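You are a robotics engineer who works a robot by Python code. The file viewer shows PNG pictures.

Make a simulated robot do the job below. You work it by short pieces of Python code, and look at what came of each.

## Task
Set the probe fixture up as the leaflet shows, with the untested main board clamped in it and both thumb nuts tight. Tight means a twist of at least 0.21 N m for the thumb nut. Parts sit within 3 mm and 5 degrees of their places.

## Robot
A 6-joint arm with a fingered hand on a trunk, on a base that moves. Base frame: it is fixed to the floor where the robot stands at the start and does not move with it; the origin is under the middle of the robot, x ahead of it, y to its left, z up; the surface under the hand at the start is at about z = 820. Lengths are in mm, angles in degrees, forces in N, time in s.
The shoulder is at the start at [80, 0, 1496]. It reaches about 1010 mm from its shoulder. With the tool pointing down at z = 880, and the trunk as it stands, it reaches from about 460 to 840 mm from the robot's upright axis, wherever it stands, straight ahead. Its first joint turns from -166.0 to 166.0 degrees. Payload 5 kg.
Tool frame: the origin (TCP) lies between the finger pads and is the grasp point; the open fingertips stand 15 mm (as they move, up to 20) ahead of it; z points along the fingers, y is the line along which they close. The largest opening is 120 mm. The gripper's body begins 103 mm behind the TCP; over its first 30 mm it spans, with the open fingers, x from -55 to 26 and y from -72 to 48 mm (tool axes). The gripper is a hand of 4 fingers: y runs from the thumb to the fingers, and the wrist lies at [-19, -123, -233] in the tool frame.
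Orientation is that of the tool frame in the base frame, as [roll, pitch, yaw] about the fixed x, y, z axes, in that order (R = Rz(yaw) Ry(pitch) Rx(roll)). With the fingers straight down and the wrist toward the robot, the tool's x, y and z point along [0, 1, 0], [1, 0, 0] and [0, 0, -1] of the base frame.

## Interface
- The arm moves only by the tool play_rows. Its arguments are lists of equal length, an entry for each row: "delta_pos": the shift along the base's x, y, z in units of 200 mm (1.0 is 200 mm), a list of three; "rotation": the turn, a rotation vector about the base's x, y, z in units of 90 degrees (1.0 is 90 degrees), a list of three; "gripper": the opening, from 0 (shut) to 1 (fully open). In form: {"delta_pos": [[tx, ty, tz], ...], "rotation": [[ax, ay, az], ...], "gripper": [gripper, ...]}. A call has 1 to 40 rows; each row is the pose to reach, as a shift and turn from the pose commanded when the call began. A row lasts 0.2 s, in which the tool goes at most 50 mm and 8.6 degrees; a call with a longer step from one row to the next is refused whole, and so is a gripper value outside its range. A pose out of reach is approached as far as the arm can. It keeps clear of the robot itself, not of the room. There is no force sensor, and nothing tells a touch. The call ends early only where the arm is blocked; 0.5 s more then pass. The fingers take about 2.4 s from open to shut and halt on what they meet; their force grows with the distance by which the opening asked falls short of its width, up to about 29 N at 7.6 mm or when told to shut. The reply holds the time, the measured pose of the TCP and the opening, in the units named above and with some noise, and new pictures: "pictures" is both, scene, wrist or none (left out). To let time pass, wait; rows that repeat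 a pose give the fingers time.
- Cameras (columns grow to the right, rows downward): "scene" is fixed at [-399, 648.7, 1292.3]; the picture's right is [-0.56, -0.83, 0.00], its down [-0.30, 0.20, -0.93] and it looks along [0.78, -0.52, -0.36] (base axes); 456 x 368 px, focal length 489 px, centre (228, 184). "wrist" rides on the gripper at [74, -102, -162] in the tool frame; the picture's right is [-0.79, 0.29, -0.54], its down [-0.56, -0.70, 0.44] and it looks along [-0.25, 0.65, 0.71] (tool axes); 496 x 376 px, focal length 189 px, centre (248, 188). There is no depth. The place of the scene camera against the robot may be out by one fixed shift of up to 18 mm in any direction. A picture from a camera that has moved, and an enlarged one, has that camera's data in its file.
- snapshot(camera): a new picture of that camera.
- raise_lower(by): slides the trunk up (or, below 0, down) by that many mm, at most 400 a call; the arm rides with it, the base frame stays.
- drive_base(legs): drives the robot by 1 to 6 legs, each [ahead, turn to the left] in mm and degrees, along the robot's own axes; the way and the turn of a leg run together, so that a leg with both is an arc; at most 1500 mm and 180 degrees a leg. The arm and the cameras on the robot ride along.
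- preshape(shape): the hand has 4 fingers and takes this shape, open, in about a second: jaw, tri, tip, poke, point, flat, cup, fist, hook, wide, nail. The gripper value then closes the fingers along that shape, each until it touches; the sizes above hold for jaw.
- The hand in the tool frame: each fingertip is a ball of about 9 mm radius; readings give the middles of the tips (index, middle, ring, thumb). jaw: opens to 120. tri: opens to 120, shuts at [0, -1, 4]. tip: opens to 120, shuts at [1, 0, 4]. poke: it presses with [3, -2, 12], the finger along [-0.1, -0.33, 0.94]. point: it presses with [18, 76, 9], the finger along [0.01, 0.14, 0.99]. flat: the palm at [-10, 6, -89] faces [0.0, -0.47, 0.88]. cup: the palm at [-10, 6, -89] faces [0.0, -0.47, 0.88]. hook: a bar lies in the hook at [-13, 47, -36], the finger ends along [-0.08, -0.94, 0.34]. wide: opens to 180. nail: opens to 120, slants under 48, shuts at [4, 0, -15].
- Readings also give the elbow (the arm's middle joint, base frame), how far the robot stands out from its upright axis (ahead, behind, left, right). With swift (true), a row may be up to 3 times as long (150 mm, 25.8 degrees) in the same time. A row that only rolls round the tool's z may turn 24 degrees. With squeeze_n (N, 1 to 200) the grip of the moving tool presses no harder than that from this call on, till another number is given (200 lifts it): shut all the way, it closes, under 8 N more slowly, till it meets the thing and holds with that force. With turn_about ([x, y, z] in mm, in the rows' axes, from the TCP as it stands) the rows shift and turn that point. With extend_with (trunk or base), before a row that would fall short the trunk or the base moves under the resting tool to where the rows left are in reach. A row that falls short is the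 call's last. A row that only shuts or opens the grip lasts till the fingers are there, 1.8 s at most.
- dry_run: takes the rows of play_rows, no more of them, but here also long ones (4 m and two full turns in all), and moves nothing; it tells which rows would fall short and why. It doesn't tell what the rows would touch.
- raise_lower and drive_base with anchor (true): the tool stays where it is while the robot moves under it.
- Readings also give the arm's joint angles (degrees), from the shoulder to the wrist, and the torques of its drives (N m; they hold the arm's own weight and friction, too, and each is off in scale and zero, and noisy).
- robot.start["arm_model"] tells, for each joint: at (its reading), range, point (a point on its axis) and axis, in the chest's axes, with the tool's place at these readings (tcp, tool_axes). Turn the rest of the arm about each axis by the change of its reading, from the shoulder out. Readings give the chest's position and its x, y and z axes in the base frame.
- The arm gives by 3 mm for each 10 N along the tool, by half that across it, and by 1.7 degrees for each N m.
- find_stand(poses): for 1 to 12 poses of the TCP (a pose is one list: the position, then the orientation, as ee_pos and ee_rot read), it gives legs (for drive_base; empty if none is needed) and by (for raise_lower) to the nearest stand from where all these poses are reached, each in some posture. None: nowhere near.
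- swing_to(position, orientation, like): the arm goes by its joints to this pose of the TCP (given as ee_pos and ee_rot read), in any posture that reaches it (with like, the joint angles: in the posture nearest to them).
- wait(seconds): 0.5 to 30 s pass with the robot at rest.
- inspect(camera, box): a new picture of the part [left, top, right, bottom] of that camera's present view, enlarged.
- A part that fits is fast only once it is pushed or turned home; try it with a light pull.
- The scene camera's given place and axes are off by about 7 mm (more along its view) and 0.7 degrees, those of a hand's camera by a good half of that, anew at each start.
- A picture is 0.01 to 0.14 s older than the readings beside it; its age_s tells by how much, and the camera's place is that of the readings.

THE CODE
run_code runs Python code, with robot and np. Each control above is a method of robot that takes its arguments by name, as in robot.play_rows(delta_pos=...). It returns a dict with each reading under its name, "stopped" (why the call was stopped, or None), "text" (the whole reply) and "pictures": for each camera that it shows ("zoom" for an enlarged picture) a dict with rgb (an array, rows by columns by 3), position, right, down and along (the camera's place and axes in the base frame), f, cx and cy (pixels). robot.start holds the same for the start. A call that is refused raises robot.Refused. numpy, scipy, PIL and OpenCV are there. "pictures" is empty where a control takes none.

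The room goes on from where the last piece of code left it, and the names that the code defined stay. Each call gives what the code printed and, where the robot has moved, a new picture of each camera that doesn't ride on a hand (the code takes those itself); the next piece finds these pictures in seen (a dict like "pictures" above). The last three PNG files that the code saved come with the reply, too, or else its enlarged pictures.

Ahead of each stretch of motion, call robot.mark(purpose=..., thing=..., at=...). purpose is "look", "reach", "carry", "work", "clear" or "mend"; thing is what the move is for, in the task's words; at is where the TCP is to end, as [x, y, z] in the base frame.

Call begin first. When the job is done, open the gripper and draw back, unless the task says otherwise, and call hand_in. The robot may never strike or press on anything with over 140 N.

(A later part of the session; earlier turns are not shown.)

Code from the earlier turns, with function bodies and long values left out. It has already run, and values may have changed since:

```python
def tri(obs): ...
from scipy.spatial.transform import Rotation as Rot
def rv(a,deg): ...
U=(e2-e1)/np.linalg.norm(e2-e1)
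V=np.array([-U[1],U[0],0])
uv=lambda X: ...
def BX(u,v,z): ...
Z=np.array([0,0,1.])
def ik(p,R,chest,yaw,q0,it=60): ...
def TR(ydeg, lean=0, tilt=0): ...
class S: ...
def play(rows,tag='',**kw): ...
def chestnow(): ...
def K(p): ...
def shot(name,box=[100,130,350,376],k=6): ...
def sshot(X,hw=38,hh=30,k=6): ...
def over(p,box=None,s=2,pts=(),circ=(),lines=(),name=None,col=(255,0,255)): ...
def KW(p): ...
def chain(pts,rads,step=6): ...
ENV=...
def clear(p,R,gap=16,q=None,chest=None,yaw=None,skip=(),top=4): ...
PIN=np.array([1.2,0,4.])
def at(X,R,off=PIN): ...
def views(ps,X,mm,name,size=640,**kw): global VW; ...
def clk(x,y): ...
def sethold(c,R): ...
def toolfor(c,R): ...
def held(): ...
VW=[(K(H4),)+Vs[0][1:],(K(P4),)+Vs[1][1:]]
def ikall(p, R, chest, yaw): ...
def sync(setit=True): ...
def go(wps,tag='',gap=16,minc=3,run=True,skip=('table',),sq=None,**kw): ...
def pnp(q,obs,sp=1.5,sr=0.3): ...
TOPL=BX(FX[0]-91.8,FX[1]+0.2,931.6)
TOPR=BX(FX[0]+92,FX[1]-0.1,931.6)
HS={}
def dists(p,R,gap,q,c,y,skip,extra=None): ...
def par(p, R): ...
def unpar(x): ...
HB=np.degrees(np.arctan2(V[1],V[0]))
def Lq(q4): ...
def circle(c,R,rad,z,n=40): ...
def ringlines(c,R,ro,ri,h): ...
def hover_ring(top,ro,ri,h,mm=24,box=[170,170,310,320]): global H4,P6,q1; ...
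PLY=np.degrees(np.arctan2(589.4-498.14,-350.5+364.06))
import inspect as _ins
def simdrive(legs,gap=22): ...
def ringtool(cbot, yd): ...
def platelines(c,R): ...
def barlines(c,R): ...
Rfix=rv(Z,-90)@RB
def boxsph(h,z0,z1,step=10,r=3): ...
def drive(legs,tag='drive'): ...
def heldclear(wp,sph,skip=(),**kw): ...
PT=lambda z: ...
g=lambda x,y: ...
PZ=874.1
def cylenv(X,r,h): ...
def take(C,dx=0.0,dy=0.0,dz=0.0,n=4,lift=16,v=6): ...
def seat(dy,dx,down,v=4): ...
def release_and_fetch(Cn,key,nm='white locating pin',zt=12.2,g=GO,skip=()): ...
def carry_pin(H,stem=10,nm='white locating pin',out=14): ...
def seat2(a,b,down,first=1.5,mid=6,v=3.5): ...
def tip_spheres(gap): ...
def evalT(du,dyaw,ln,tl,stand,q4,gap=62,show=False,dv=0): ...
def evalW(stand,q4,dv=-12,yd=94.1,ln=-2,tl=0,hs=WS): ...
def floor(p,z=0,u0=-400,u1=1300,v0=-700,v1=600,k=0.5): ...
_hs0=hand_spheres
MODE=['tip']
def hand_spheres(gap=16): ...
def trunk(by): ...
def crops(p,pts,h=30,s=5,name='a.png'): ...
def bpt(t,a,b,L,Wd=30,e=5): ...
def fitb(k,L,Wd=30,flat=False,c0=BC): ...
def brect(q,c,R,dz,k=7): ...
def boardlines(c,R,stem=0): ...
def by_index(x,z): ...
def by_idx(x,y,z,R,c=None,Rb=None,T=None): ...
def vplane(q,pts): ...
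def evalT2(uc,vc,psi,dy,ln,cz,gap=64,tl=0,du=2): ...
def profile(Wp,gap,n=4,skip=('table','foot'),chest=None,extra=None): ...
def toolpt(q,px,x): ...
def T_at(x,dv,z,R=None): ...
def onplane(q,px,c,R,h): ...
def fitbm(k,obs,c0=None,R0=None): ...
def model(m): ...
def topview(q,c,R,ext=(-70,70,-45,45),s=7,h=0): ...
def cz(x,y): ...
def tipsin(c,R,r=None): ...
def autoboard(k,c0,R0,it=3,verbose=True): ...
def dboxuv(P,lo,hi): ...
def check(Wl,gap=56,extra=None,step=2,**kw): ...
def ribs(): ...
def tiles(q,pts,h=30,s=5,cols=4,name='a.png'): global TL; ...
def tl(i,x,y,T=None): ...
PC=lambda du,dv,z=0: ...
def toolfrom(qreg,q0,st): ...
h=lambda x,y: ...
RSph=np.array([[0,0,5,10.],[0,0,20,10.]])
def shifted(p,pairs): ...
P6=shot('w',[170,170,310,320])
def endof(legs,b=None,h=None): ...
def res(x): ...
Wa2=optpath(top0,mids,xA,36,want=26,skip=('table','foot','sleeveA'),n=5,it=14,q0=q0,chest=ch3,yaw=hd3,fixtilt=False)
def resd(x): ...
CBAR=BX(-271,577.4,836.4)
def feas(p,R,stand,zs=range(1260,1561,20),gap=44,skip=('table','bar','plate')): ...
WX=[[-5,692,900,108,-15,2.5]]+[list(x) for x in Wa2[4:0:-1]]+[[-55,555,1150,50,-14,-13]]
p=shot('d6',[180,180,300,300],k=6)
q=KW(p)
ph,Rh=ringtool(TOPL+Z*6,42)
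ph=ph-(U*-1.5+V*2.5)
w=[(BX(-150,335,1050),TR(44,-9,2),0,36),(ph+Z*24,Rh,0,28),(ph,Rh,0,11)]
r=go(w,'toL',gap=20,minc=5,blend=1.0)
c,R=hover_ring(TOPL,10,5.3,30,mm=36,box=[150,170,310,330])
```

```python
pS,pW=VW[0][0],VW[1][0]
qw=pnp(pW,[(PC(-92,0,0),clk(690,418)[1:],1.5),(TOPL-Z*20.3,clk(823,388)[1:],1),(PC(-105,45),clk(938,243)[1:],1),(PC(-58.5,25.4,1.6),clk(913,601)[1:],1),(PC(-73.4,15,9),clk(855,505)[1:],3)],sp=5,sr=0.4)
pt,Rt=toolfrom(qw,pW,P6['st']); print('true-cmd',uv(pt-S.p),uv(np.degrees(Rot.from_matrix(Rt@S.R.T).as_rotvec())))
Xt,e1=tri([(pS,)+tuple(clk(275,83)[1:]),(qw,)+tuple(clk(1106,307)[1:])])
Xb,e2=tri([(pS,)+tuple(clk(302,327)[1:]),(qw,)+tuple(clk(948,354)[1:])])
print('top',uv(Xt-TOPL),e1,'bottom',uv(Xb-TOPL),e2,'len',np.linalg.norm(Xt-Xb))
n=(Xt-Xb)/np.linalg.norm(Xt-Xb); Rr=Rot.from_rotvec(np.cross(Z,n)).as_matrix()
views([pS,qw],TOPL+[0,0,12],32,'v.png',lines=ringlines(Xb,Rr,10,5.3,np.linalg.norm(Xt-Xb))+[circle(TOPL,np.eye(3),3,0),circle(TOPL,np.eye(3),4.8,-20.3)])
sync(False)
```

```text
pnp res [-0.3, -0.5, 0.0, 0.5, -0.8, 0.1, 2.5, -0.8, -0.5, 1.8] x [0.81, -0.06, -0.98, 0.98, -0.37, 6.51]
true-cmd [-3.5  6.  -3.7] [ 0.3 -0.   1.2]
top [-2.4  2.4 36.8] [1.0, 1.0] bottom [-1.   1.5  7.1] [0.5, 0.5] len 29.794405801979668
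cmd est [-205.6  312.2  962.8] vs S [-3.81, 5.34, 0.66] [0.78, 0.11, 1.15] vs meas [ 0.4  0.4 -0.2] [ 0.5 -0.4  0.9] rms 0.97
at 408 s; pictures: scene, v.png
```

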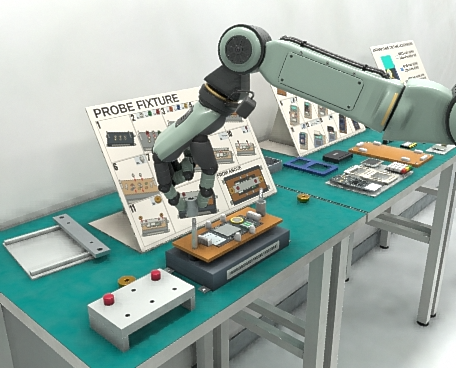

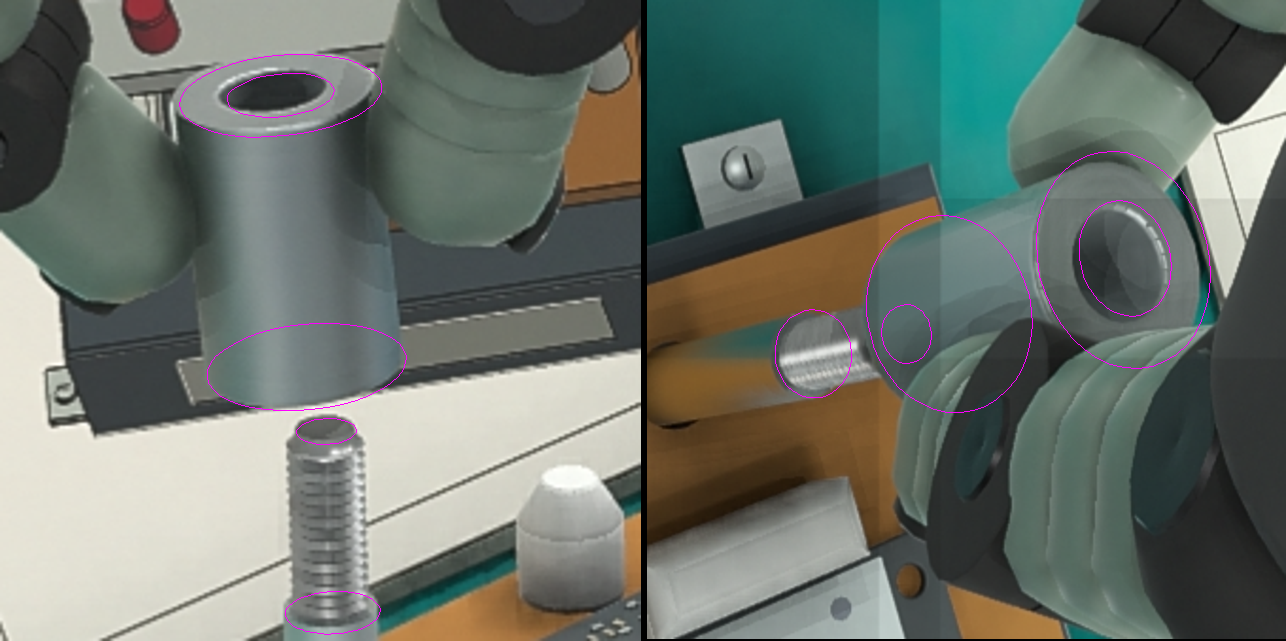

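```python
sync(True)
Xt=TOPL+U*-2.9+V*3.1+Z*36.8; Xb=TOPL+U*-1.3+V*1.9+Z*7.1
n=(Xt-Xb)/np.linalg.norm(Xt-Xb); Rr=Rot.from_rotvec(np.cross(Z,n)).as_matrix()
sethold(Xb,Rr); print(S.hc)
R1=Rr.T@S.R; piv=S.hc+S.hR[:,2]*20.5; print('pivot',piv)
def posez(zb,dl): 
    R=R1@rv([0,1,0],dl); return np.r_[TOPL[:2],zb+20.5]-R@piv,R
w=[posez(935,0)+(0,3),posez(916,0)+(0,7),posez(905,5)+(0,5),posez(888,17)+(0,7),posez(875,21)+(0,5)]
r=go(w,'slideA',gap=24,minc=1,blend=0.5,w=4.5)
H4=sshot(PC(-92,0,30)); P6=shot('w',[170,170,310,320]); q1=KW(P6)
views([K(H4),q1],PC(-92,0,26),42,'v.png',lines=ringlines(PC(-92,0,0.2),np.eye(3),10,5.3,30))
```

```text
cmd est [-205.6  312.2  962.8] vs S [-3.81, 5.34, 0.66] [0.78, 0.11, 1.15] vs meas [ 0.4  0.4 -0.2] [ 0.5 -0.4  0.9] rms 0.97
[ 2.6  1.1 24. ]
pivot [ 0.8 -0.1  3.6]
slideA n 14 clear [('fplate', (2.7, 13)), ('ribL', (3.1, 13)), ('postL', (4.4, 5)), ('pcb', (10.5, 13))] | q [ -7.4 -15.4 103.2   7.4 -77.8 -36.5] [  8.8  -9.3 120.7  32.4 -70.4 -25. ] | every row is in reach
t=411.0 stop=None uvz=[-202.1  310.4  898.2] meas-cmd=[ 0.   0.2 -0.5] rot=[-0.7  0.5 -0.8] w=17.5 q=[  8.3  -9.1 103.3  31.4 -76.6 -35.1] chest=[-110.7    4.6 1547.7]
at 411 s; pictures: scene, v.png
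```

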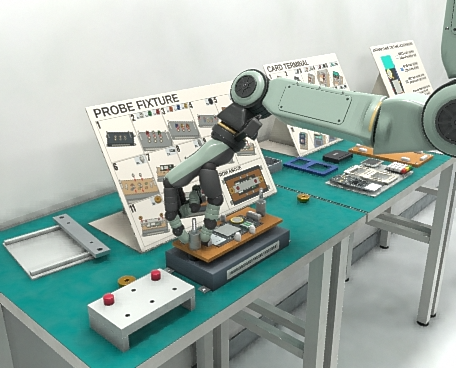

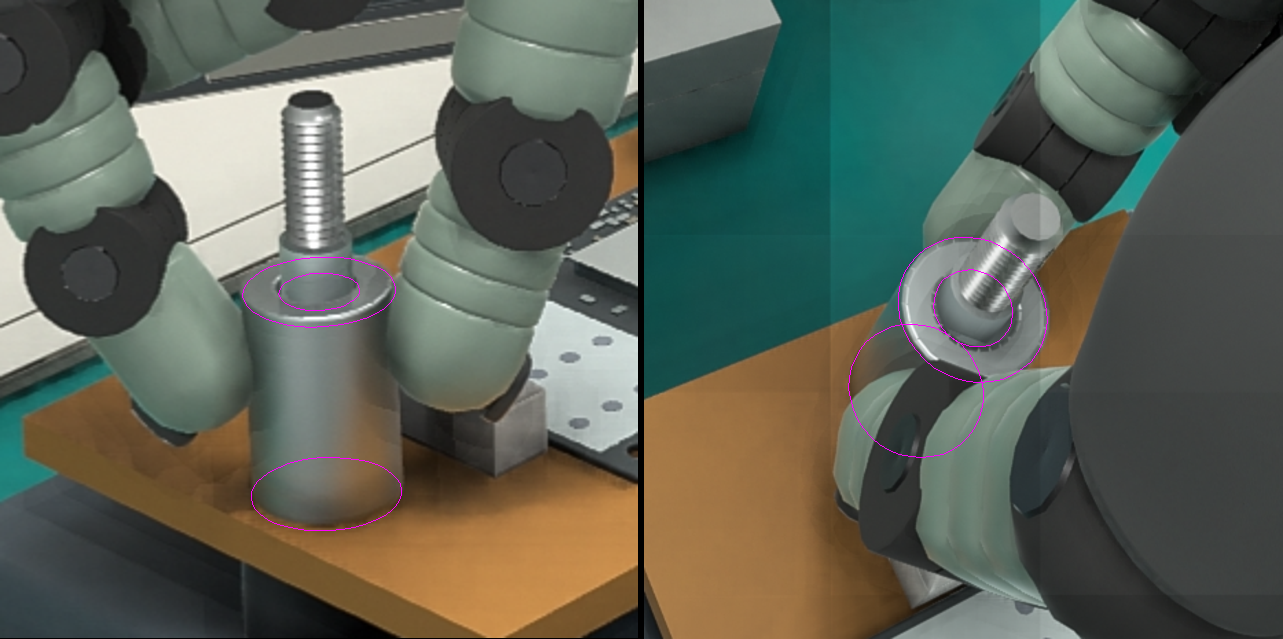

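```python
robot.mark(purpose='clear',thing='second grey sleeve',at=list(map(float,S.p+Z*60)))
r=play([(S.p.copy(),S.R.copy(),0.27)],'release'); print(r['fingertips'])
ENV['slL']=cylenv(PC(-92,0,0),10,30)
RBAR=rv(Z,PLY+180)@np.array([V,-U,Z]).T; print(uv(RBAR[:,0]*100),uv(RBAR[:,1]*100))
CBt=BX(-271,577.4,840.4)
ps=sshot(CBt,hw=60,hh=40); qs=K(ps)
over(qs,None,2,lines=barlines(CBt,RBAR),name='a.png')
```

```text
t=412.7 stop=None uvz=[-201.6  310.7  898.1] meas-cmd=[ 0.5  0.5 -0.6] rot=[-0.7  0.3 -0.6] w=33.1 q=[  8.3  -9.1 103.3  31.4 -76.6 -35.1] chest=[-110.5    4.5 1547.7]
[[0.8, 25.1, 4.7], [-11.6, -4.1, -57.1], [-33.0, -8.5, -66.4], [0.4, -26.5, 3.2]]
[ 98.9 -14.7   0. ] [14.7 98.9  0. ]
at 413 s; pictures: scene, a.png
```

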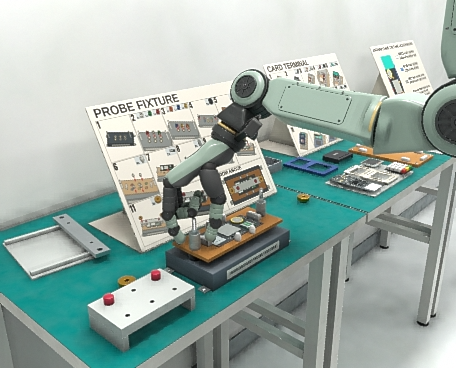

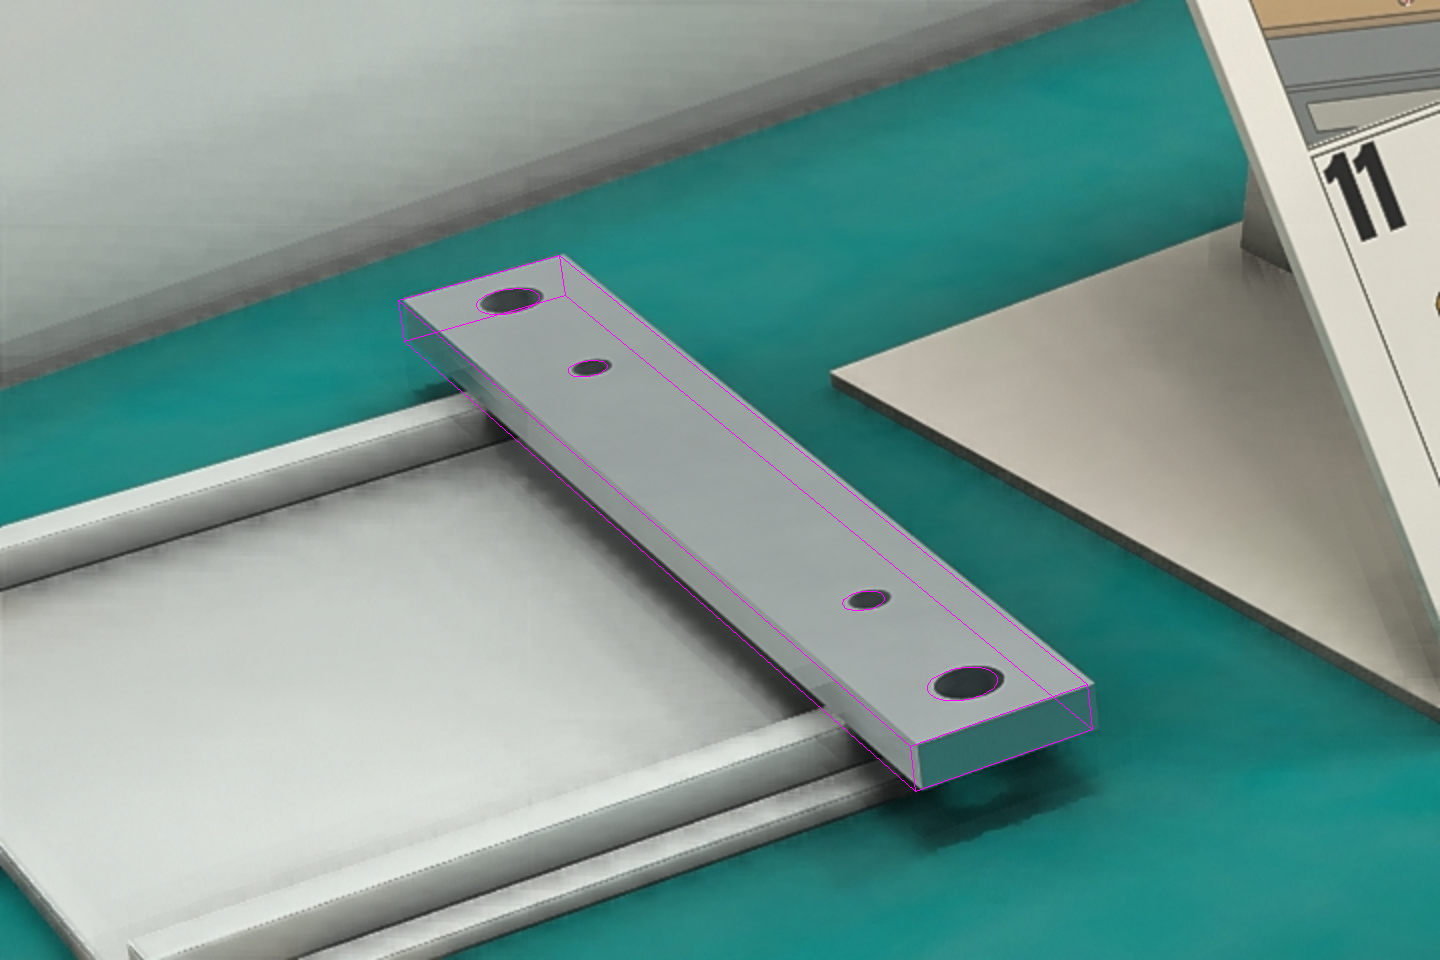

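```python
CBt=BX(-270.3,577.4,840.4); CBAR=CBt-Z*4
c,y=chestnow(); stand=(uv(c)[0],uv(c)[1],y-HB); print(stand); print(robot.start['arm_model'])
for ln in(0,3,6):
    R=TR(PLY-180,ln,0); R2=TR(0,ln,0)
    for z in(1320,1340,1360,1380):
        ch=np.array([c[0],c[1],z]); out=[]
        for p_,R_ in((at(CBAR,R),R),(at(CBAR+Z*50-U*40,R),R),(at(PT(908),R2),R2),(at(PT(945),R2),R2)):
            q=ikall(p_,R_,ch,y); out.append(None if q is None else q.round().astype(int).tolist())
        print(ln,z,out)
```

```text
(np.float64(-31.248873565654876), np.float64(-106.08490892147533), np.float64(12.202096135860566))
{'at': [-7.85, 19.96, 0.0, 127.29, -5.05, -110.43, 4.47], 'range': [[-164.0, 164.0], [-66.0, 124.0], [0.0, 0.0], [2.0, 147.0], [-164.0, 164.0], [-115.0, 115.0], [-172.0, 172.0]], 'point': [[79.9, 0.0, 105.1], [79.9, 0.0, 0.1], [121.2, 5.7, -114.7], [253.6, 23.9, -369.3], [344.2, 36.4, -298.8], [468.0, 53.4, -104.4], [510.1, 53.4, -160.3]], 'axis': [[0.0001, 0.0, -1.0], [0.1365, -0.9906, 0.0], [0.0, 0.0, 0.0], [0.1365, -0.9906, 0.0], [0.5357, 0.0738, 0.8412], [0.0627, -0.9969, 0.0476], [0.6021, -0.0003, -0.7984]], 'slides': [False, False, False, False, False, False, False], 'tcp': [591.0, 72.8, -337.3], 'tool_axes': [[-0.0004, 1.0, -0.0006], [1.0, 0.0004, 0.0004], [0.0004, -0.0006, -1.0]]}
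0 1320 [[-18, 55, 33, -30, -111, 123], [-20, 62, 29, -30, -114, 125], [1, -10, 149, -7, -103, 7], [1, -4, 153, -7, -112, 6]]
0 1340 [[-18, 57, 26, -29, -106, 126], [-20, 64, 21, -29, -109, 128], [1, -13, 147, -7, -98, 8], [1, -8, 151, -7, -107, 7]]
0 1360 [None, None, [1, -15, 145, -7, -93, 9], [1, -10, 149, -7, -102, 8]]
0 1380 [None, None, [1, -17, 142, -7, -89, 9], [1, -13, 147, -7, -97, 8]]
3 1320 [[-18, 52, 39, -32, -112, 123], [-21, 58, 36, -32, -115, 124], [4, -11, 149, -3, -102, 8], [4, -5, 153, -3, -111, 7]]
3 1340 [[-18, 53, 34, -31, -108, 126], [-21, 58, 32, -31, -112, 127], [4, -13, 147, -2, -97, 8], [4, -8, 151, -3, -106, 7]]
3 1360 [[-18, 55, 28, -31, -104, 128], [-21, 60, 25, -30, -107, 129], [4, -15, 145, -2, -92, 8], [4, -11, 149, -2, -101, 8]]
3 1380 [None, None, [4, -17, 142, -2, -88, 8], [4, -14, 147, -2, -96, 8]]
6 1320 [[-19, 50, 44, -34, -112, 124], [-22, 55, 42, -34, -116, 125], [7, -11, 149, 2, -101, 8], [7, -5, 153, 2, -111, 8]]
6 1340 [[-19, 50, 40, -33, -109, 126], [-22, 55, 38, -33, -113, 127], [7, -14, 147, 2, -96, 8], [7, -9, 151, 2, -105, 8]]
6 1360 [[-19, 51, 35, -32, -105, 128], [-22, 56, 33, -32, -109, 129], [7, -16, 145, 2, -92, 7], [7, -11, 149, 2, -100, 8]]
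6 1380 [[-19, 53, 27, -32, -100, 131], [-22, 58, 26, -31, -105, 132], [7, -18, 142, 2, -87, 7], [7, -14, 147, 2, -95, 8]]
at 413 s; pictures: none, as the robot has not moved
```

```python
RBp=TR(PLY-180,2,0); dT=1335-c[2]
phov=at(CBAR+Z*52-U*58,RBp); phigh=phov-Z*dT
robot.mark(purpose='reach',thing='grey bar',at=list(map(float,at(CBAR,RBp))))
x=par(S.p,S.R)
w=[(S.p+Z*48,S.R.copy(),0.27,15),(BX(-250,350,1010),TR(5,10,0),0.5,36),(BX(-310,460,1075),TR(-50,5,0),0.8,36),(phigh,RBp,1.0,36)]
r=go(w,'toBarHigh',gap=33,minc=2,blend=1.0,w=8.0)
if r:
    r=robot.preshape(shape='tri'); S.last=r; S.g=1.0; print(r['fingertips'],r['gripper_width'])
    trunk(dT)
    p=shot('e1',[100,100,400,376],k=3); q=KW(p)
    over(q,None,1,lines=barlines(CBt,RBAR),name='a.png')
```

```text
toBarHigh n 24 clear [('slL', (3.6, 0)), ('fplate', (3.7, 0)), ('ribL', (3.8, 0)), ('postL', (8.2, 0))] | q [ -28.7  -12.    16.3  -40.4 -116.3  -36.4] [  8.8  66.3 122.7  32.4 -73.2 131.1] | would fall short: row 20, 21, 22, 23, 24 (row 20: joint 5 at its end (1 is at the shoulder); short by 18.0 mm and 8.0 degrees; another posture of the arm reaches the last pose; with extend_with the robot looks for a place from whi
NOT RUN
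at 413 s; pictures: scene
```

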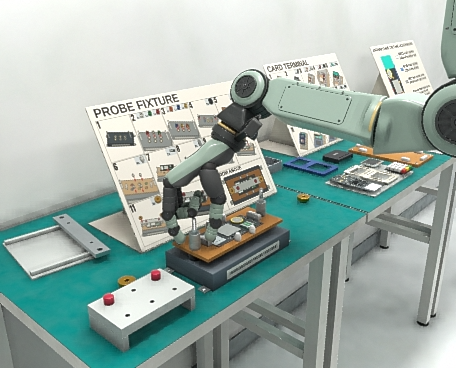

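```python
ch=np.array([c[0],c[1],1335])
for x in([-325,520,885,-92,6,0],[-320,500,880,-85,8,0],[-320,530,875,-95,10,6],[-315,540,870,-98,6,5],[-290,570,856,-98.4,3,2],[-270,577,852,-98.45,2,0]):
    p_,R_=unpar(x); print(x,ikall(p_,R_,ch,y).round(), clear(p_+Z*-dT,R_,120,top=2),clear(p_+Z*120,R_,120,top=2),clear(p_,R_,120,top=3))
```

```text
[-325, 520, 885, -92, 6, 0] [ -26.   44.   61.  -37. -121.  118.] [('leaf', 66.1), ('brace', 106.3)] [('leaf', 35.5), ('brace', 106.3)] [('leaf', 27.3), ('bar', 31.1), ('plate', 38.7)]
[-320, 500, 880, -85, 8, 0] [ -28.   37.   73.  -40. -120.  110.] [('leaf', 70.5), ('brace', 101.5)] [('leaf', 35.3), ('brace', 101.5)] [('leaf', 20.1), ('bar', 27.7), ('plate', 34.8)]
[-320, 530, 875, -95, 10, 6] [ -24.   40.   67.  -33. -118.  121.] [('leaf', 51.3), ('brace', 98.3)] [('leaf', 26.2), ('brace', 98.3)] [('bar', 15.6), ('leaf', 26.8), ('table', 34.7)]
[-315, 540, 870, -98, 6, 5] [ -23.   45.   57.  -31. -118.  124.] [('leaf', 42.8), ('brace', 94.0)] [('leaf', 18.6), ('brace', 94.0)] [('bar', 13.6), ('leaf', 29.7), ('plate', 30.2)]
[-290, 570, 856, -98.4, 3, 2] [ -19.   52.   41.  -30. -112.  124.] [('leaf', 3.3), ('brace', 70.5)] [('leaf', -3.1), ('brace', 70.5)] [('plate', 12.2), ('foot', 16.9), ('leaf', 19.5)]
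[-270, 577, 852, -98.45, 2, 0] [ -18.   53.   36.  -31. -111.  124.] [('leaf', -6.3), ('brace', 53.0)] [('leaf', -8.7), ('brace', 51.7)] [('plate', 5.5), ('leaf', 6.3), ('foot', 14.1)]
at 413 s; pictures: none, as the robot has not moved
```

```python
for T2 in(1345,1355):
  ch=np.array([c[0],c[1],T2]); dT=T2-c[2]
  for x in([-305,572,872,-98.4,6,4],[-305,580,872,-98.4,8,5],[-300,580,868,-98.4,6,5],[-272,577,856,-98.45,4,1],[-270,577,840.4,-98.45,3.5,0]):
    p_,R_=unpar(x); print(T2,x,ikall(p_,R_,ch,y).round(), min(clear(p_+Z*h,R_,33,top=1)[0][::-1] for h in np.arange(30,-dT,10)),clear(p_,R_,120,top=2))
```

```text
1345 [-305, 572, 872, -98.4, 6, 4] [ -21.   50.   45.  -30. -112.  126.] (25.6, 'leaf') [('bar', 19.3), ('plate', 30.9)]
1345 [-305, 580, 872, -98.4, 8, 5] [ -20.   50.   46.  -31. -110.  126.] (24.7, 'leaf') [('bar', 17.7), ('leaf', 30.7)]
1345 [-300, 580, 868, -98.4, 6, 5] [ -20.   51.   44.  -29. -110.  125.] (19.4, 'leaf') [('bar', 18.2), ('leaf', 25.5)]
1345 [-272, 577, 856, -98.45, 4, 1] [ -18.   51.   40.  -32. -110.  124.] (-3.2, 'leaf') [('leaf', 5.2), ('plate', 10.9)]
1345 [-270, 577, 840.4, -98.45, 3.5, 0] [ -18.   53.   34.  -31. -107.  126.] (-3.8, 'leaf') [('plate', -6.0), ('foot', 2.5)]
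1355 [-305, 572, 872, -98.4, 6, 4] [ -21.   50.   43.  -30. -110.  127.] (25.6, 'leaf') [('bar', 19.3), ('plate', 30.9)]
1355 [-305, 580, 872, -98.4, 8, 5] [ -20.   50.   45.  -30. -109.  127.] (24.7, 'leaf') [('bar', 17.7), ('leaf', 30.7)]
1355 [-300, 580, 868, -98.4, 6, 5] [ -20.   51.   42.  -29. -109.  126.] (19.4, 'leaf') [('bar', 18.2), ('leaf', 25.5)]
1355 [-272, 577, 856, -98.45, 4, 1] [ -18.   51.   38.  -31. -109.  125.] (-3.2, 'leaf') [('leaf', 5.2), ('plate', 10.9)]
1355 [-270, 577, 840.4, -98.45, 3.5, 0] [ -18.   54.   30.  -31. -105.  128.] (-3.8, 'leaf') [('plate', -6.0), ('foot', 2.5)]
at 413 s; pictures: none, as the robot has not moved
```

```python
dT=1350-c[2]
phigh,Rhigh=unpar([-305,580,872-dT,-98.4,8,5])
w=[(S.p+Z*48,S.R.copy(),0.27,15),(BX(-250,355,985),TR(5,12,3),0.3,36),(BX(-310,470,1030),TR(-50,10,4),0.3,36),(phigh,Rhigh,0.3,36)]
r=go(w,'toBarHigh',gap=33,minc=2,blend=1.0,w=8.0)
if r:
    trunk(dT)
    r=robot.preshape(shape='tri'); S.last=r; S.g=1.0; print(r['fingertips'],r['gripper_width'])
    p=shot('e1',[60,80,400,376],k=3); q=KW(p)
    over(q,None,1,lines=barlines(CBt,RBAR),name='a.png')
```

```text
toBarHigh n 24 clear [('slL', (3.6, 0)), ('fplate', (3.6, 0)), ('ribL', (3.8, 0)), ('postL', (8.2, 0))] | q [ -25.9  -10.9   45.6  -35.2 -110.4  -36.4] [  8.8  49.7 118.4  32.4 -72.8 126.6] | every row is in reach
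t=417.9 stop=None uvz=[-305.8  579.6 1069.7] meas-cmd=[-0.8 -0.4  0. ] rot=[ 1.1  0.2 -0.7] w=35.5 q=[ -20.1   49.5   46.4  -29.5 -109.8  127. ] chest=[-110.7    4.6 1547.7]
t=421.0 stop=None uvz=[-305.6  580.7  874.4] meas-cmd=[-0.6  0.7  1.2] rot=[ 1.1  0.2 -0.6] w=35.5 q=[ -20.1   49.5   46.4  -29.5 -109.7  127. ] chest=[-111.4    4.9 1351.2]
[[11.8, 68.0, 4.1], [-11.7, 61.2, 6.1], [-33.0, -8.5, -66.4], [0.0, -69.0, 2.7]] 111.5
at 422 s; pictures: scene, a.png
```

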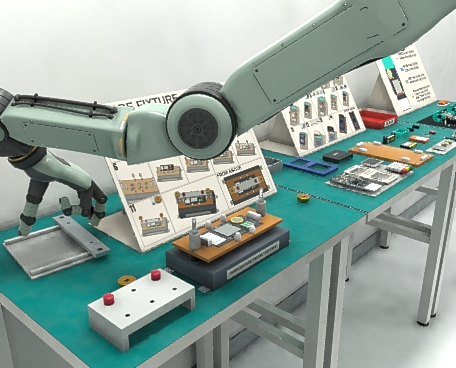

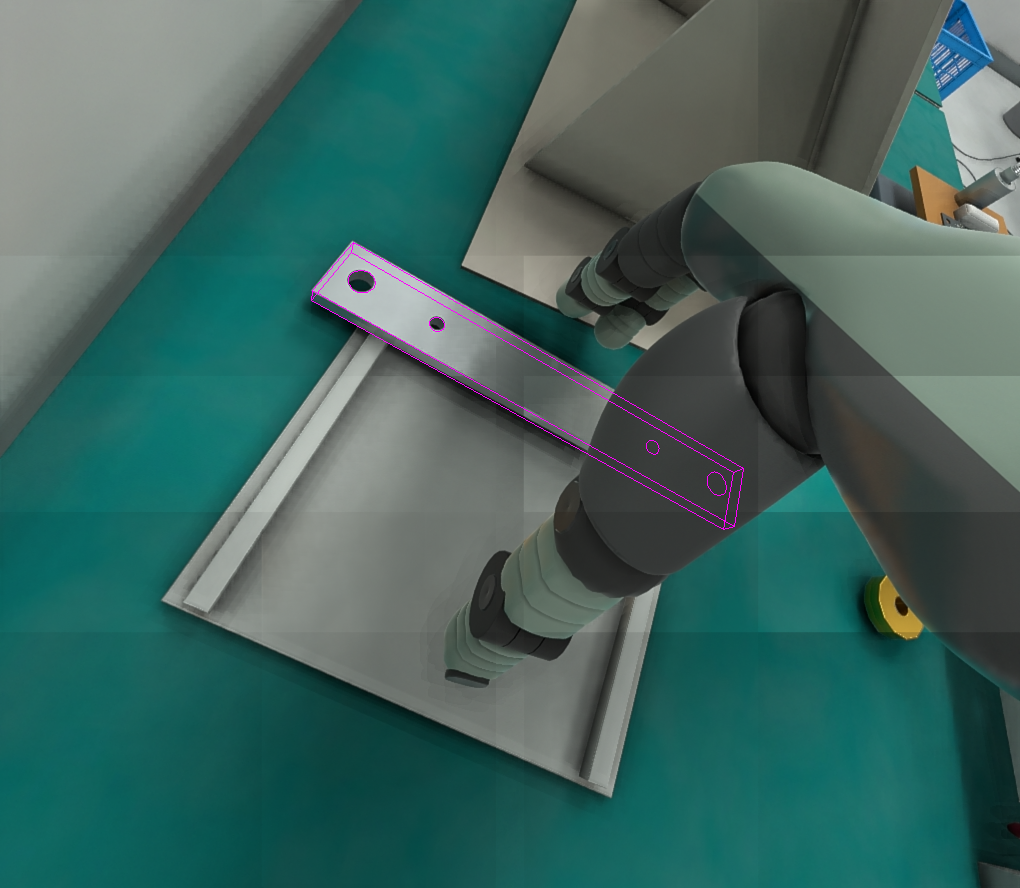

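```python
def tri_spheres(gap):
    s=_hs0(gap); h=(gap-16)/2.
    f=lambda x:np.array(chain([(x,14+h,5),(x,27+.75*h,-9),(x,39+.6*h,-36),(x*0.8,45,-86)],[9,10.5,11.5,12]))
    keep=~((s[:,0]<-10)&(s[:,0]>-14.5)&(s[:,2]>-87))
    return np.vstack([s[keep],f(11.8),f(-11.8)])
def hand_spheres(gap=16): return _hs0(gap) if MODE[0]=='tip' else tri_spheres(gap)
MODE[0]='tri'; HS.clear()
RBp=TR(PLY-180,2.5,0); OT=np.array([0,0,4.0])
pg=at(CBAR+Z*0.3,RBp,OT)
w=[(pg+Z*27-U*14,TR(PLY-180,5,2),0.58,10),(pg+Z*17,RBp,0.40,10),(pg,RBp,0.39,7)]
r=go(w,'downBar',gap=46,minc=2,skip=('table','plate'),blend=0.7); print(r['fingertips'])
p=shot('e2',[120,130,320,320],k=5); q=KW(p); T=np.array(S.last['fingertips'])@S.R.T+S.p; ps=sshot(CBt,hw=44,hh=34); qs=K(ps)
views([qs,q],CBt,62,'v.png',size=760,lines=barlines(CBt,RBAR),circ=[(T[0],9),(T[1],9),(T[3],10)])
print([(RBAR.T@(t-CBt)).round(1) for t in T[[0,1,3]]])
```

```text
downBar n 12 clear [('bar', (5.7, 10)), ('leaf', (6.2, 8)), ('foot', (16.8, 11)), ('brace', (72.4, 8))] | q [ -20.4   49.8   28.8  -31.2 -110.3  124.8] [ -18.1   54.9   45.5  -30.5 -105.   127.2] | every row is in reach
t=424.9 stop=None uvz=[-271.1  576.7  840. ] meas-cmd=[-0.8 -0.5 -0.7] rot=[ 0.8  0.1 -1.2] w=48.5 q=[ -17.9   54.7   29.4  -29.6 -105.2  128.1] chest=[-111.2    5.  1351.2]
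[[10.8, 33.1, 4.6], [-11.4, 31.3, 4.6], [-33.0, -8.5, -66.4], [-0.7, -33.4, 2.8]]
[array([33.1, 10.8, -3.8]), array([ 31.3, -11.4,  -4.8]), array([-33.4,  -0.8,  -2.5])]
at 425 s; pictures: scene, v.png
```

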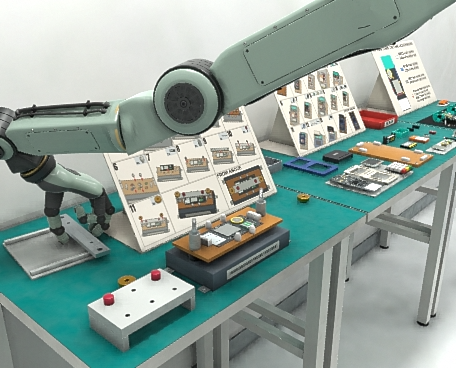

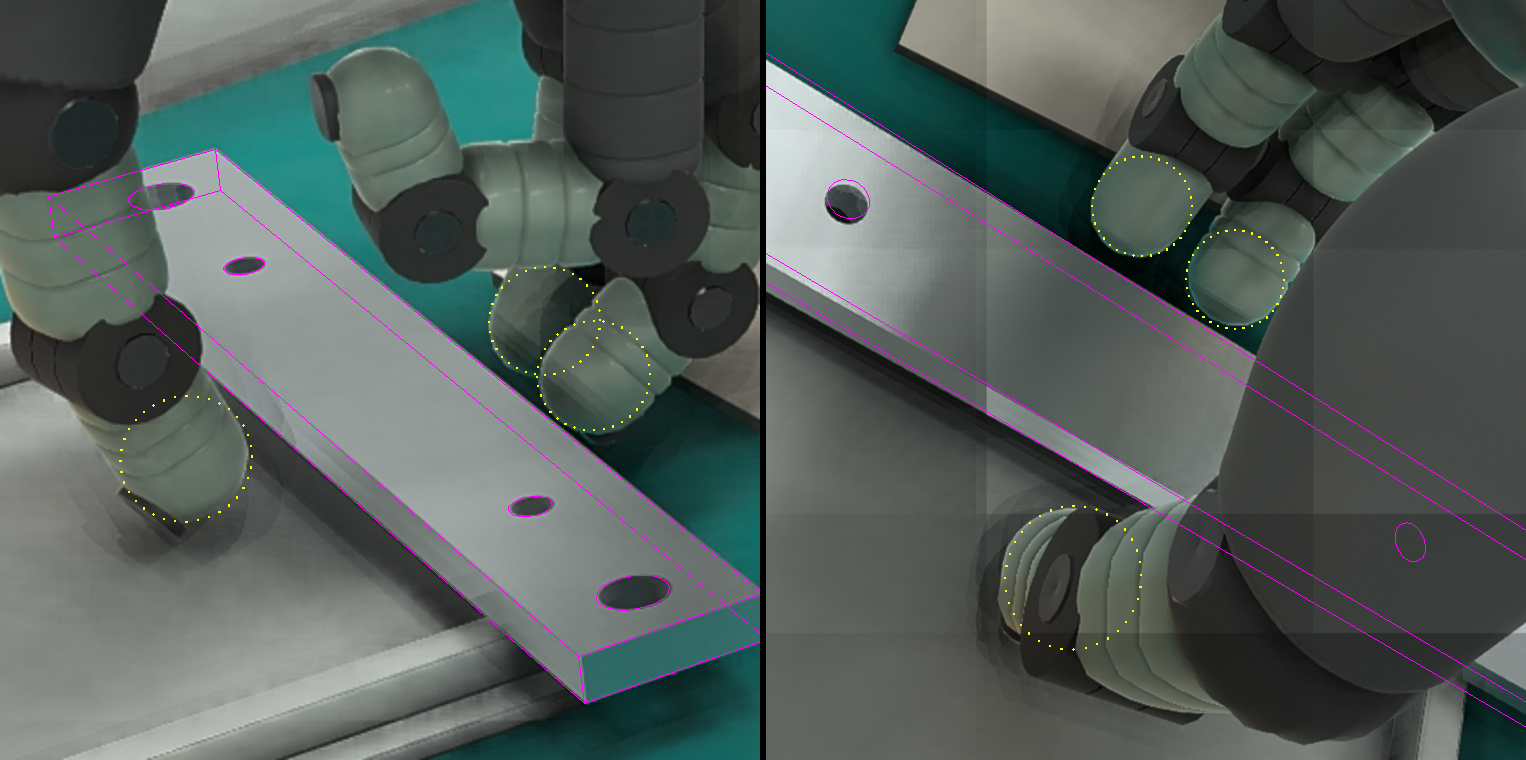

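```python
p2=S.p-Z*0.4
r=play([(p2,S.R.copy(),0.0),(p2,S.R.copy(),0.0)],'close',squeeze_n=16); print(r['fingertips'])
sethold(CBt,RBAR)
ps=sshot(CBt,hw=60,hh=44); qs=K(ps); p=shot('e3',[100,130,320,320],k=5); q=KW(p)
views([qs,q],CBt,90,'v.png',size=760,lines=barlines(CBt,RBAR))
```

```text
t=427.1 stop=None uvz=[-269.3  575.9  840.3] meas-cmd=[ 1.1 -1.3  0. ] rot=[ 0.8  0.1 -1.2] w=25.4 q=[ -17.8   54.8   29.   -29.7 -105.   128.1] chest=[-111.1    5.1 1351.2]
[[11.1, 21.0, 4.3], [-12.1, 21.3, 3.7], [-34.0, -6.5, -73.4], [-0.1, -23.0, 3.5]]
at 427 s; pictures: scene, v.png
```

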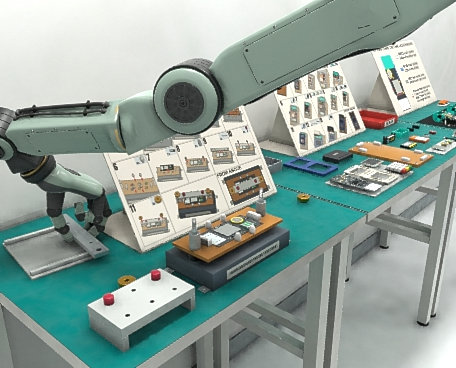

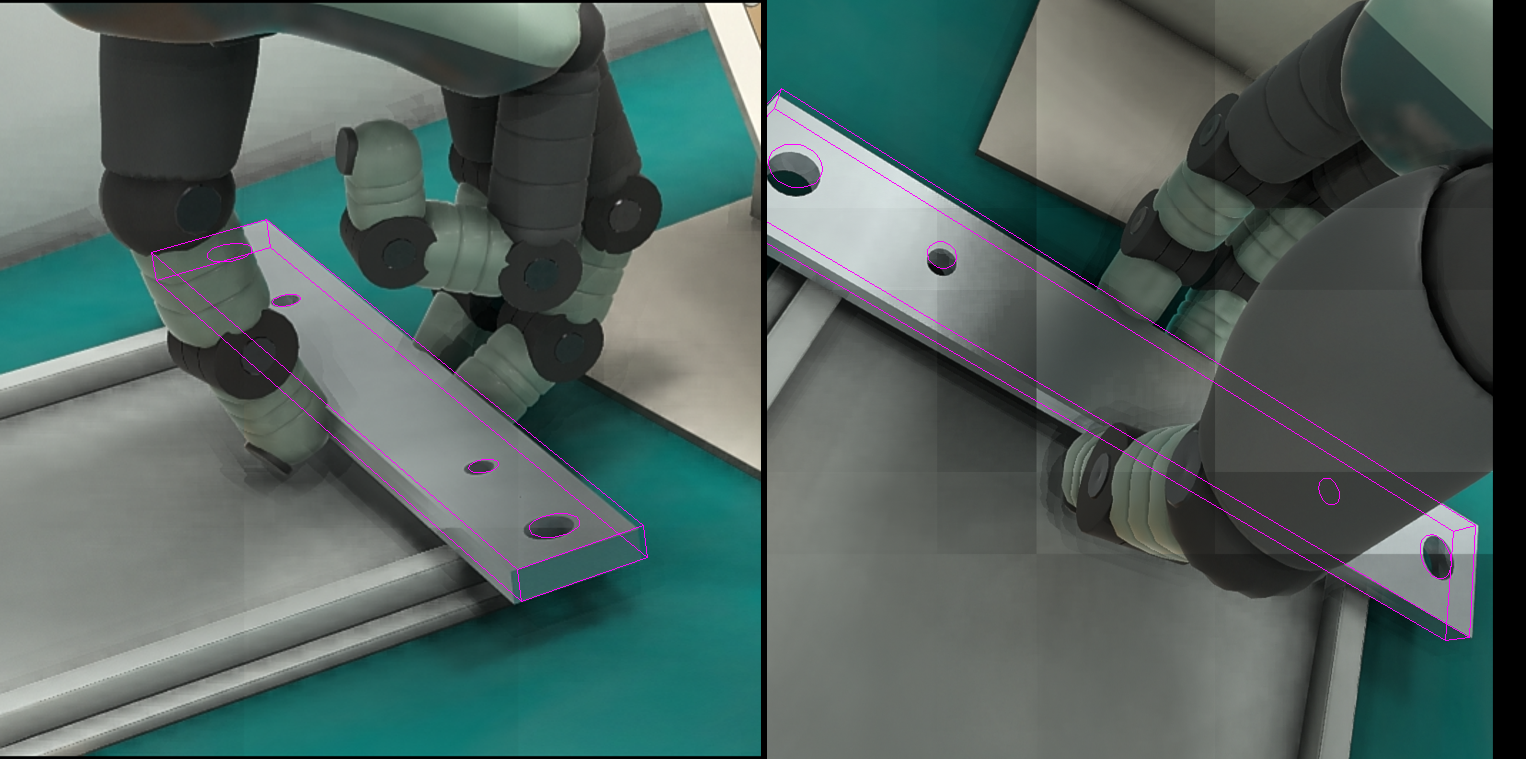

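```python
def okq(q): return q is not None and 24<=q[2]<=144 and abs(q[4])<=112 and q[1]>=-16 and abs(q[5])<=167 and abs(q[3])<=160 and abs(q[4])>20
def yawrange(X,ch,hd,ln=0,tl=0,off=PIN):
    out=[]
    for sgn in(1,-1):
        R=TR(30,ln,tl); q=ikall(at(X,R,off),R,ch,hd); last=None
        if not okq(q): return None
        for yd in np.arange(30,30+sgn*230,sgn*6):
            R=TR(yd,ln,tl); q,e=ik(at(X,R,off),R,ch,hd,q)
            if e>0.5 or not okq(q): break
            last=yd
        out.append(last)
    return out[::-1]
N1=BX(-309.8,368.6,830); N2=BX(198.7,350.6,830)
for v0 in(-200,-230,-260,-300):
    u0=-31.2+(-106-v0)*np.tan(np.radians(12.2))
    for z in(1350,1420,1480,1550):
        ch=BX(u0,v0,z); hd=y
        rng=[yawrange(np.r_[T_[:2],926],ch,hd) for T_ in(TOPL,TOPR)]
        tests=[(PT(908),0,2.5),(PT(950),0,2.5),(BX(-388,303,872),45,0),(PC(56,0,95),45,0),(N1,30,0),(N2,0,0)]
        print(v0,round(u0),z,rng,[int(okq(ikall(at(X,TR(a,b,0)),TR(a,b,0),ch,hd))) for X,a,b in tests])
```

```text
-200 -11 1350 [[np.int64(-30), np.int64(72)], [np.int64(-48), np.int64(48)]] [1, 1, 1, 0, 1, 1]
-200 -11 1420 [[np.int64(-48), np.int64(96)], [np.int64(-66), np.int64(66)]] [1, 1, 1, 1, 1, 1]
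-200 -11 1480 [[np.int64(-60), np.int64(108)], [np.int64(-78), np.int64(84)]] [1, 1, 1, 1, 1, 1]
-200 -11 1550 [[np.int64(-78), np.int64(138)], [np.int64(-96), np.int64(102)]] [1, 1, 1, 1, 1, 1]
-230 -4 1350 [[np.int64(-30), np.int64(78)], [np.int64(-48), np.int64(54)]] [1, 1, 1, 0, 1, 1]
-230 -4 1420 [[np.int64(-48), np.int64(96)], [np.int64(-66), np.int64(72)]] [1, 1, 1, 1, 1, 1]
-230 -4 1480 [[np.int64(-66), np.int64(114)], [np.int64(-84), np.int64(90)]] [1, 1, 1, 1, 1, 1]
-230 -4 1550 [[np.int64(-90), np.int64(156)], [np.int64(-102), np.int64(114)]] [1, 1, 1, 1, 1, 1]
-260 2 1350 [[np.int64(-36), np.int64(84)], [np.int64(-54), np.int64(60)]] [1, 1, 1, 1, 1, 1]
-260 2 1420 [[np.int64(-54), np.int64(102)], [np.int64(-72), np.int64(78)]] [1, 1, 1, 1, 1, 1]
-260 2 1480 [[np.int64(-72), np.int64(126)], [np.int64(-84), np.int64(96)]] [1, 1, 1, 1, 1, 1]
-260 2 1550 [[np.int64(-108), np.int64(162)], [np.int64(-108), np.int64(126)]] [1, 1, 1, 1, 1, 1]
-300 11 1350 [[np.int64(-48), np.int64(90)], [np.int64(-60), np.int64(66)]] [1, 1, 1, 1, 1, 1]
-300 11 1420 [[np.int64(-60), np.int64(114)], [np.int64(-78), np.int64(84)]] [1, 1, 1, 1, 1, 1]
-300 11 1480 [[np.int64(-78), np.int64(156)], [np.int64(-90), np.int64(108)]] [1, 1, 1, 1, 1, 1]
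-300 11 1550 [[np.int64(-108), np.int64(126)], [np.int64(-150), np.int64(138)]] [1, 1, 1, 1, 1, 1]
at 427 s; pictures: none, as the robot has not moved
```

```python
robot.mark(purpose='carry',thing='grey bar',at=list(map(float,PT(912))))
ENV.pop('bar',None)
BarS=boxsph((15,105),-8,0,step=8,r=4)
w=[(S.p+Z*10,None,0,5),(S.p+Z*17-U*30-V*2,None,0,12)]
r=go(w,'liftBar',gap=28,minc=2,skip=('table','plate'),blend=0.6); print(r['fingertips'])
c,R=held(); ps=sshot(c,hw=60,hh=44); qs=K(ps); p=shot('e4',[100,130,320,320],k=5); q=KW(p)
views([qs,q],c,90,'v.png',size=760,lines=barlines(c,R))
print(min(clear(S.p+Z*h,S.R,28,top=1,skip=('table','plate','foot'))[0][::-1] for h in np.arange(0,210,10)))
```

```text
liftBar n 7 clear [('leaf', (7.9, 2)), ('foot', (22.9, 0)), ('wall', (75.6, 0)), ('brace', (76.0, 0))] | q [ -20.3   54.2   18.3  -30.9 -106.9  126.1] [ -18.1   61.2   31.6  -29.3 -102.5  131.2] | every row is in reach
t=428.8 stop=None uvz=[-299.8  574.6  856.3] meas-cmd=[ 0.5 -0.6 -1. ] rot=[ 0.8  0.1 -1.2] w=25.4 q=[ -20.    60.3   20.3  -28.5 -103.3  131.7] chest=[-111.     5.3 1351.2]
[[11.1, 21.0, 4.3], [-11.9, 21.3, 4.6], [-33.3, -4.6, -76.7], [-0.1, -23.0, 3.5]]
(26.1, 'leaf')
at 429 s; pictures: scene, v.png
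```

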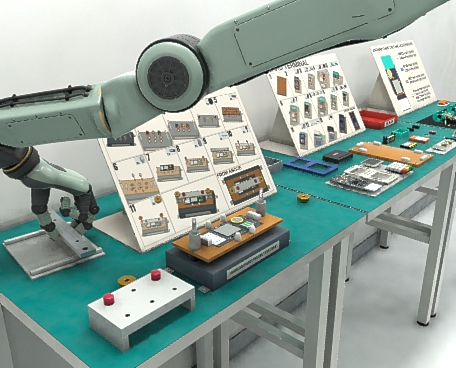

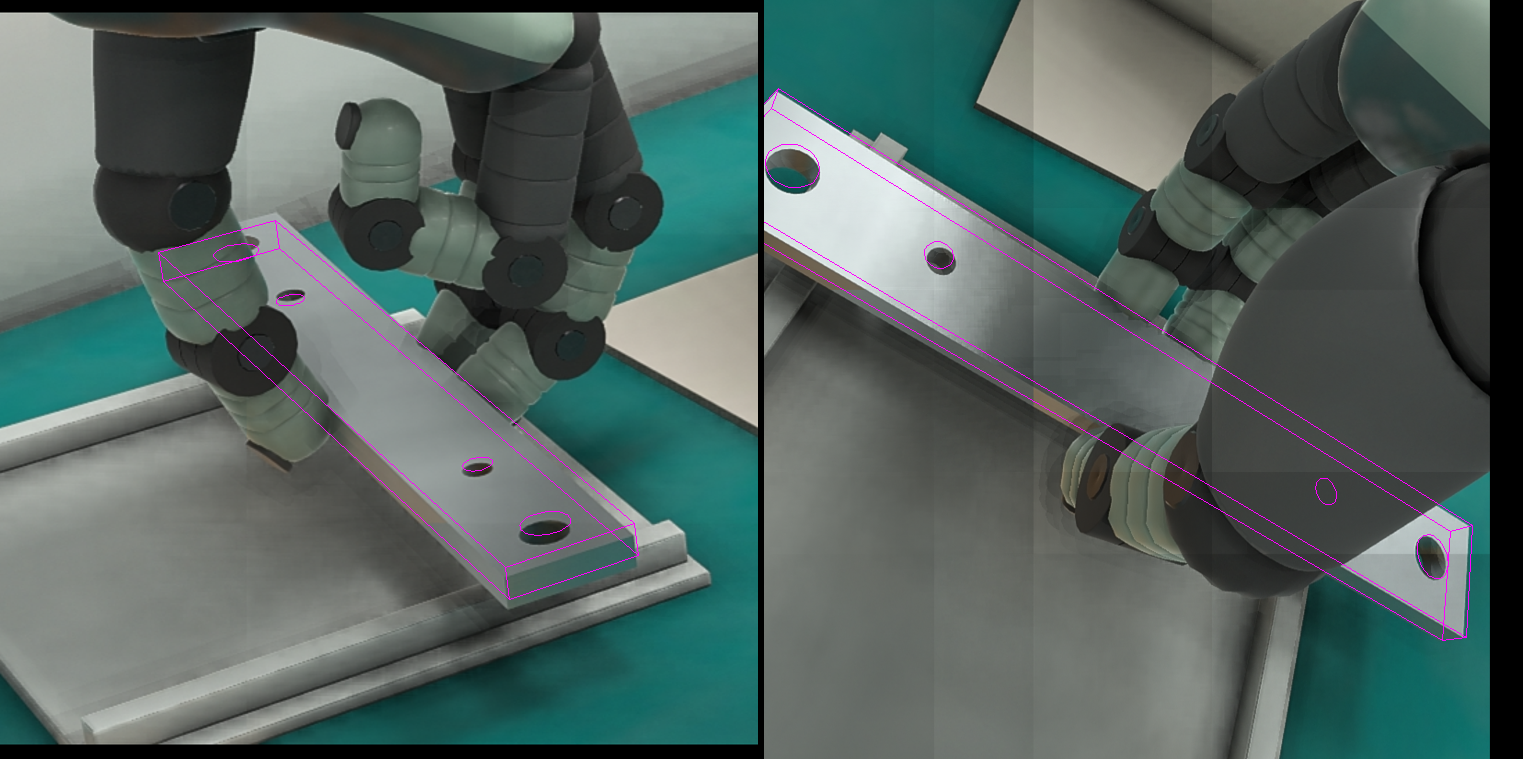

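```python
trunk(1554-chestnow()[0][2])
simdrive([[-147,0]],28)
r=drive([[-147,0]]); print(r['text'][-100:])
RBF=RBAR@np.eye(3); Rfin=rv(Z,180-PLY-90+90)@RBAR; print(uv(Rfin[:,0]*100),uv(Rfin[:,1]*100))
ph,Rh=toolfor(PT(931.6+8+8),Rfin); print(par(ph,Rh))
w=[(BX(-235,375,1040),TR(-62,3,0),0,30),(BX(-150,320,1000),TR(-18,3,0),0,30),(ph+Z*20,Rh,0,24),(ph,Rh,0,10)]
heldclear(w,BarS,blend=1.0)
r=go(w,'toPosts',gap=28,minc=5,blend=1.0,run=False)
```

```text
t=431.9 stop=None uvz=[-300.5  574.8 1058.6] meas-cmd=[-0.2 -0.4 -0.4] rot=[ 0.8  0.1 -1.2] w=25.7 q=[ -20.    60.2   20.8  -28.5 -103.6  131.5] chest=[-110.4    4.9 1552.9]
end stand [  -0.5 -249.6    0. ] 12.2 worst (30.6, 'leaf', np.float64(0.0)) leg dist 548
t=433.8 stop=None uvz=[-269.1  430.4 1061.4] meas-cmd=[-0.7  2.7  2.8] rot=[ 0.9 -0.1 -1.2] w=25.2 q=[ -20.    60.1   21.   -28.5 -103.8  131.4] chest=[-245.7  -62.  1552.5]
stand [   0.4 -253.4 1552.5] 12.21
 1552.5]
chest axes: [[0.8966, 0.4429, 0.0013], [-0.4429, 0.8966, -0.0001], [-0.0012, -0.0005, 1.0]]
[  0. 100.   0.] [-100.    0.    0.]
[-111.1  308.6  947.5   -0.     2.5    0. ]
held clear [('postL', (7.6, 19)), ('postR', (7.6, 19)), ('slR', (35.5, 19)), ('slL', (35.5, 19))]
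toPosts n 20 clear [('hRR', (46.3, 19)), ('hFL', (47.0, 19)), ('hRL', (47.3, 19)), ('hFR', (47.7, 19))] | q [ -21.8   -1.7   21.7  -38.5 -109.8   11.5] [  2.   59.6 107.6  -4.5 -65.5 130.1] | every row is in reach
at 434 s; pictures: scene
```

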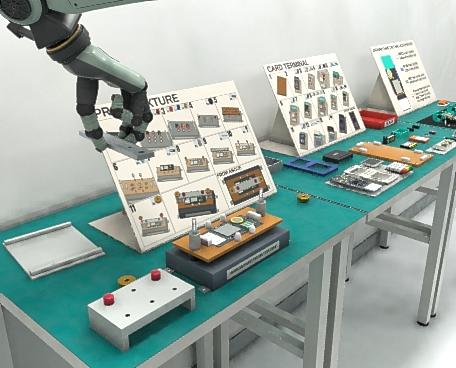

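```python
r=go(w,'toPosts',gap=28,minc=5,blend=1.0); print(r['fingertips'])
sync(True)
c,R=held(); ps=sshot(c-Z*15,hw=66,hh=50); qs=K(ps); p=shot('e5',[100,120,360,350],k=6); q=KW(p)
L_=barlines(c,R)+[circle(T_,np.eye(3),3,0) for T_ in(TOPL,TOPR)]+platelines(PT(PZ),Rfix)[:2]
over(qs,None,1.7,lines=L_,name='a.png'); over(q,None,0.85,lines=L_,name='b.png')
```

```text
toPosts n 20 clear [('hRR', (46.3, 19)), ('hFL', (47.0, 19)), ('hRL', (47.3, 19)), ('hFR', (47.7, 19))] | q [ -21.8   -1.7   21.7  -38.5 -109.8   11.5] [  2.   59.6 107.6  -4.5 -65.5 130.1] | every row is in reach
t=438.0 stop=None uvz=[-111.3  311.7  949.5] meas-cmd=[-0.2  3.1  2. ] rot=[ 0.2  1.  -1.2] w=24.9 q=[  2.1  -1.1 103.9  -4.7 -66.9  12.6] chest=[-244.6  -61.2 1552.7]
[[10.5, 21.6, 5.7], [-10.7, 21.1, 3.7], [-33.3, -4.6, -76.7], [0.5, -23.1, 3.6]]
cmd est [-111.5  311.2  948.8] vs S [-0.39, 2.58, 1.34] [0.02, 1.03, -1.47] vs meas [-0.2 -0.5 -0.7] [-0.2  0.1 -0.2] rms 1.18
at 438 s; pictures: scene, a.png, b.png
```

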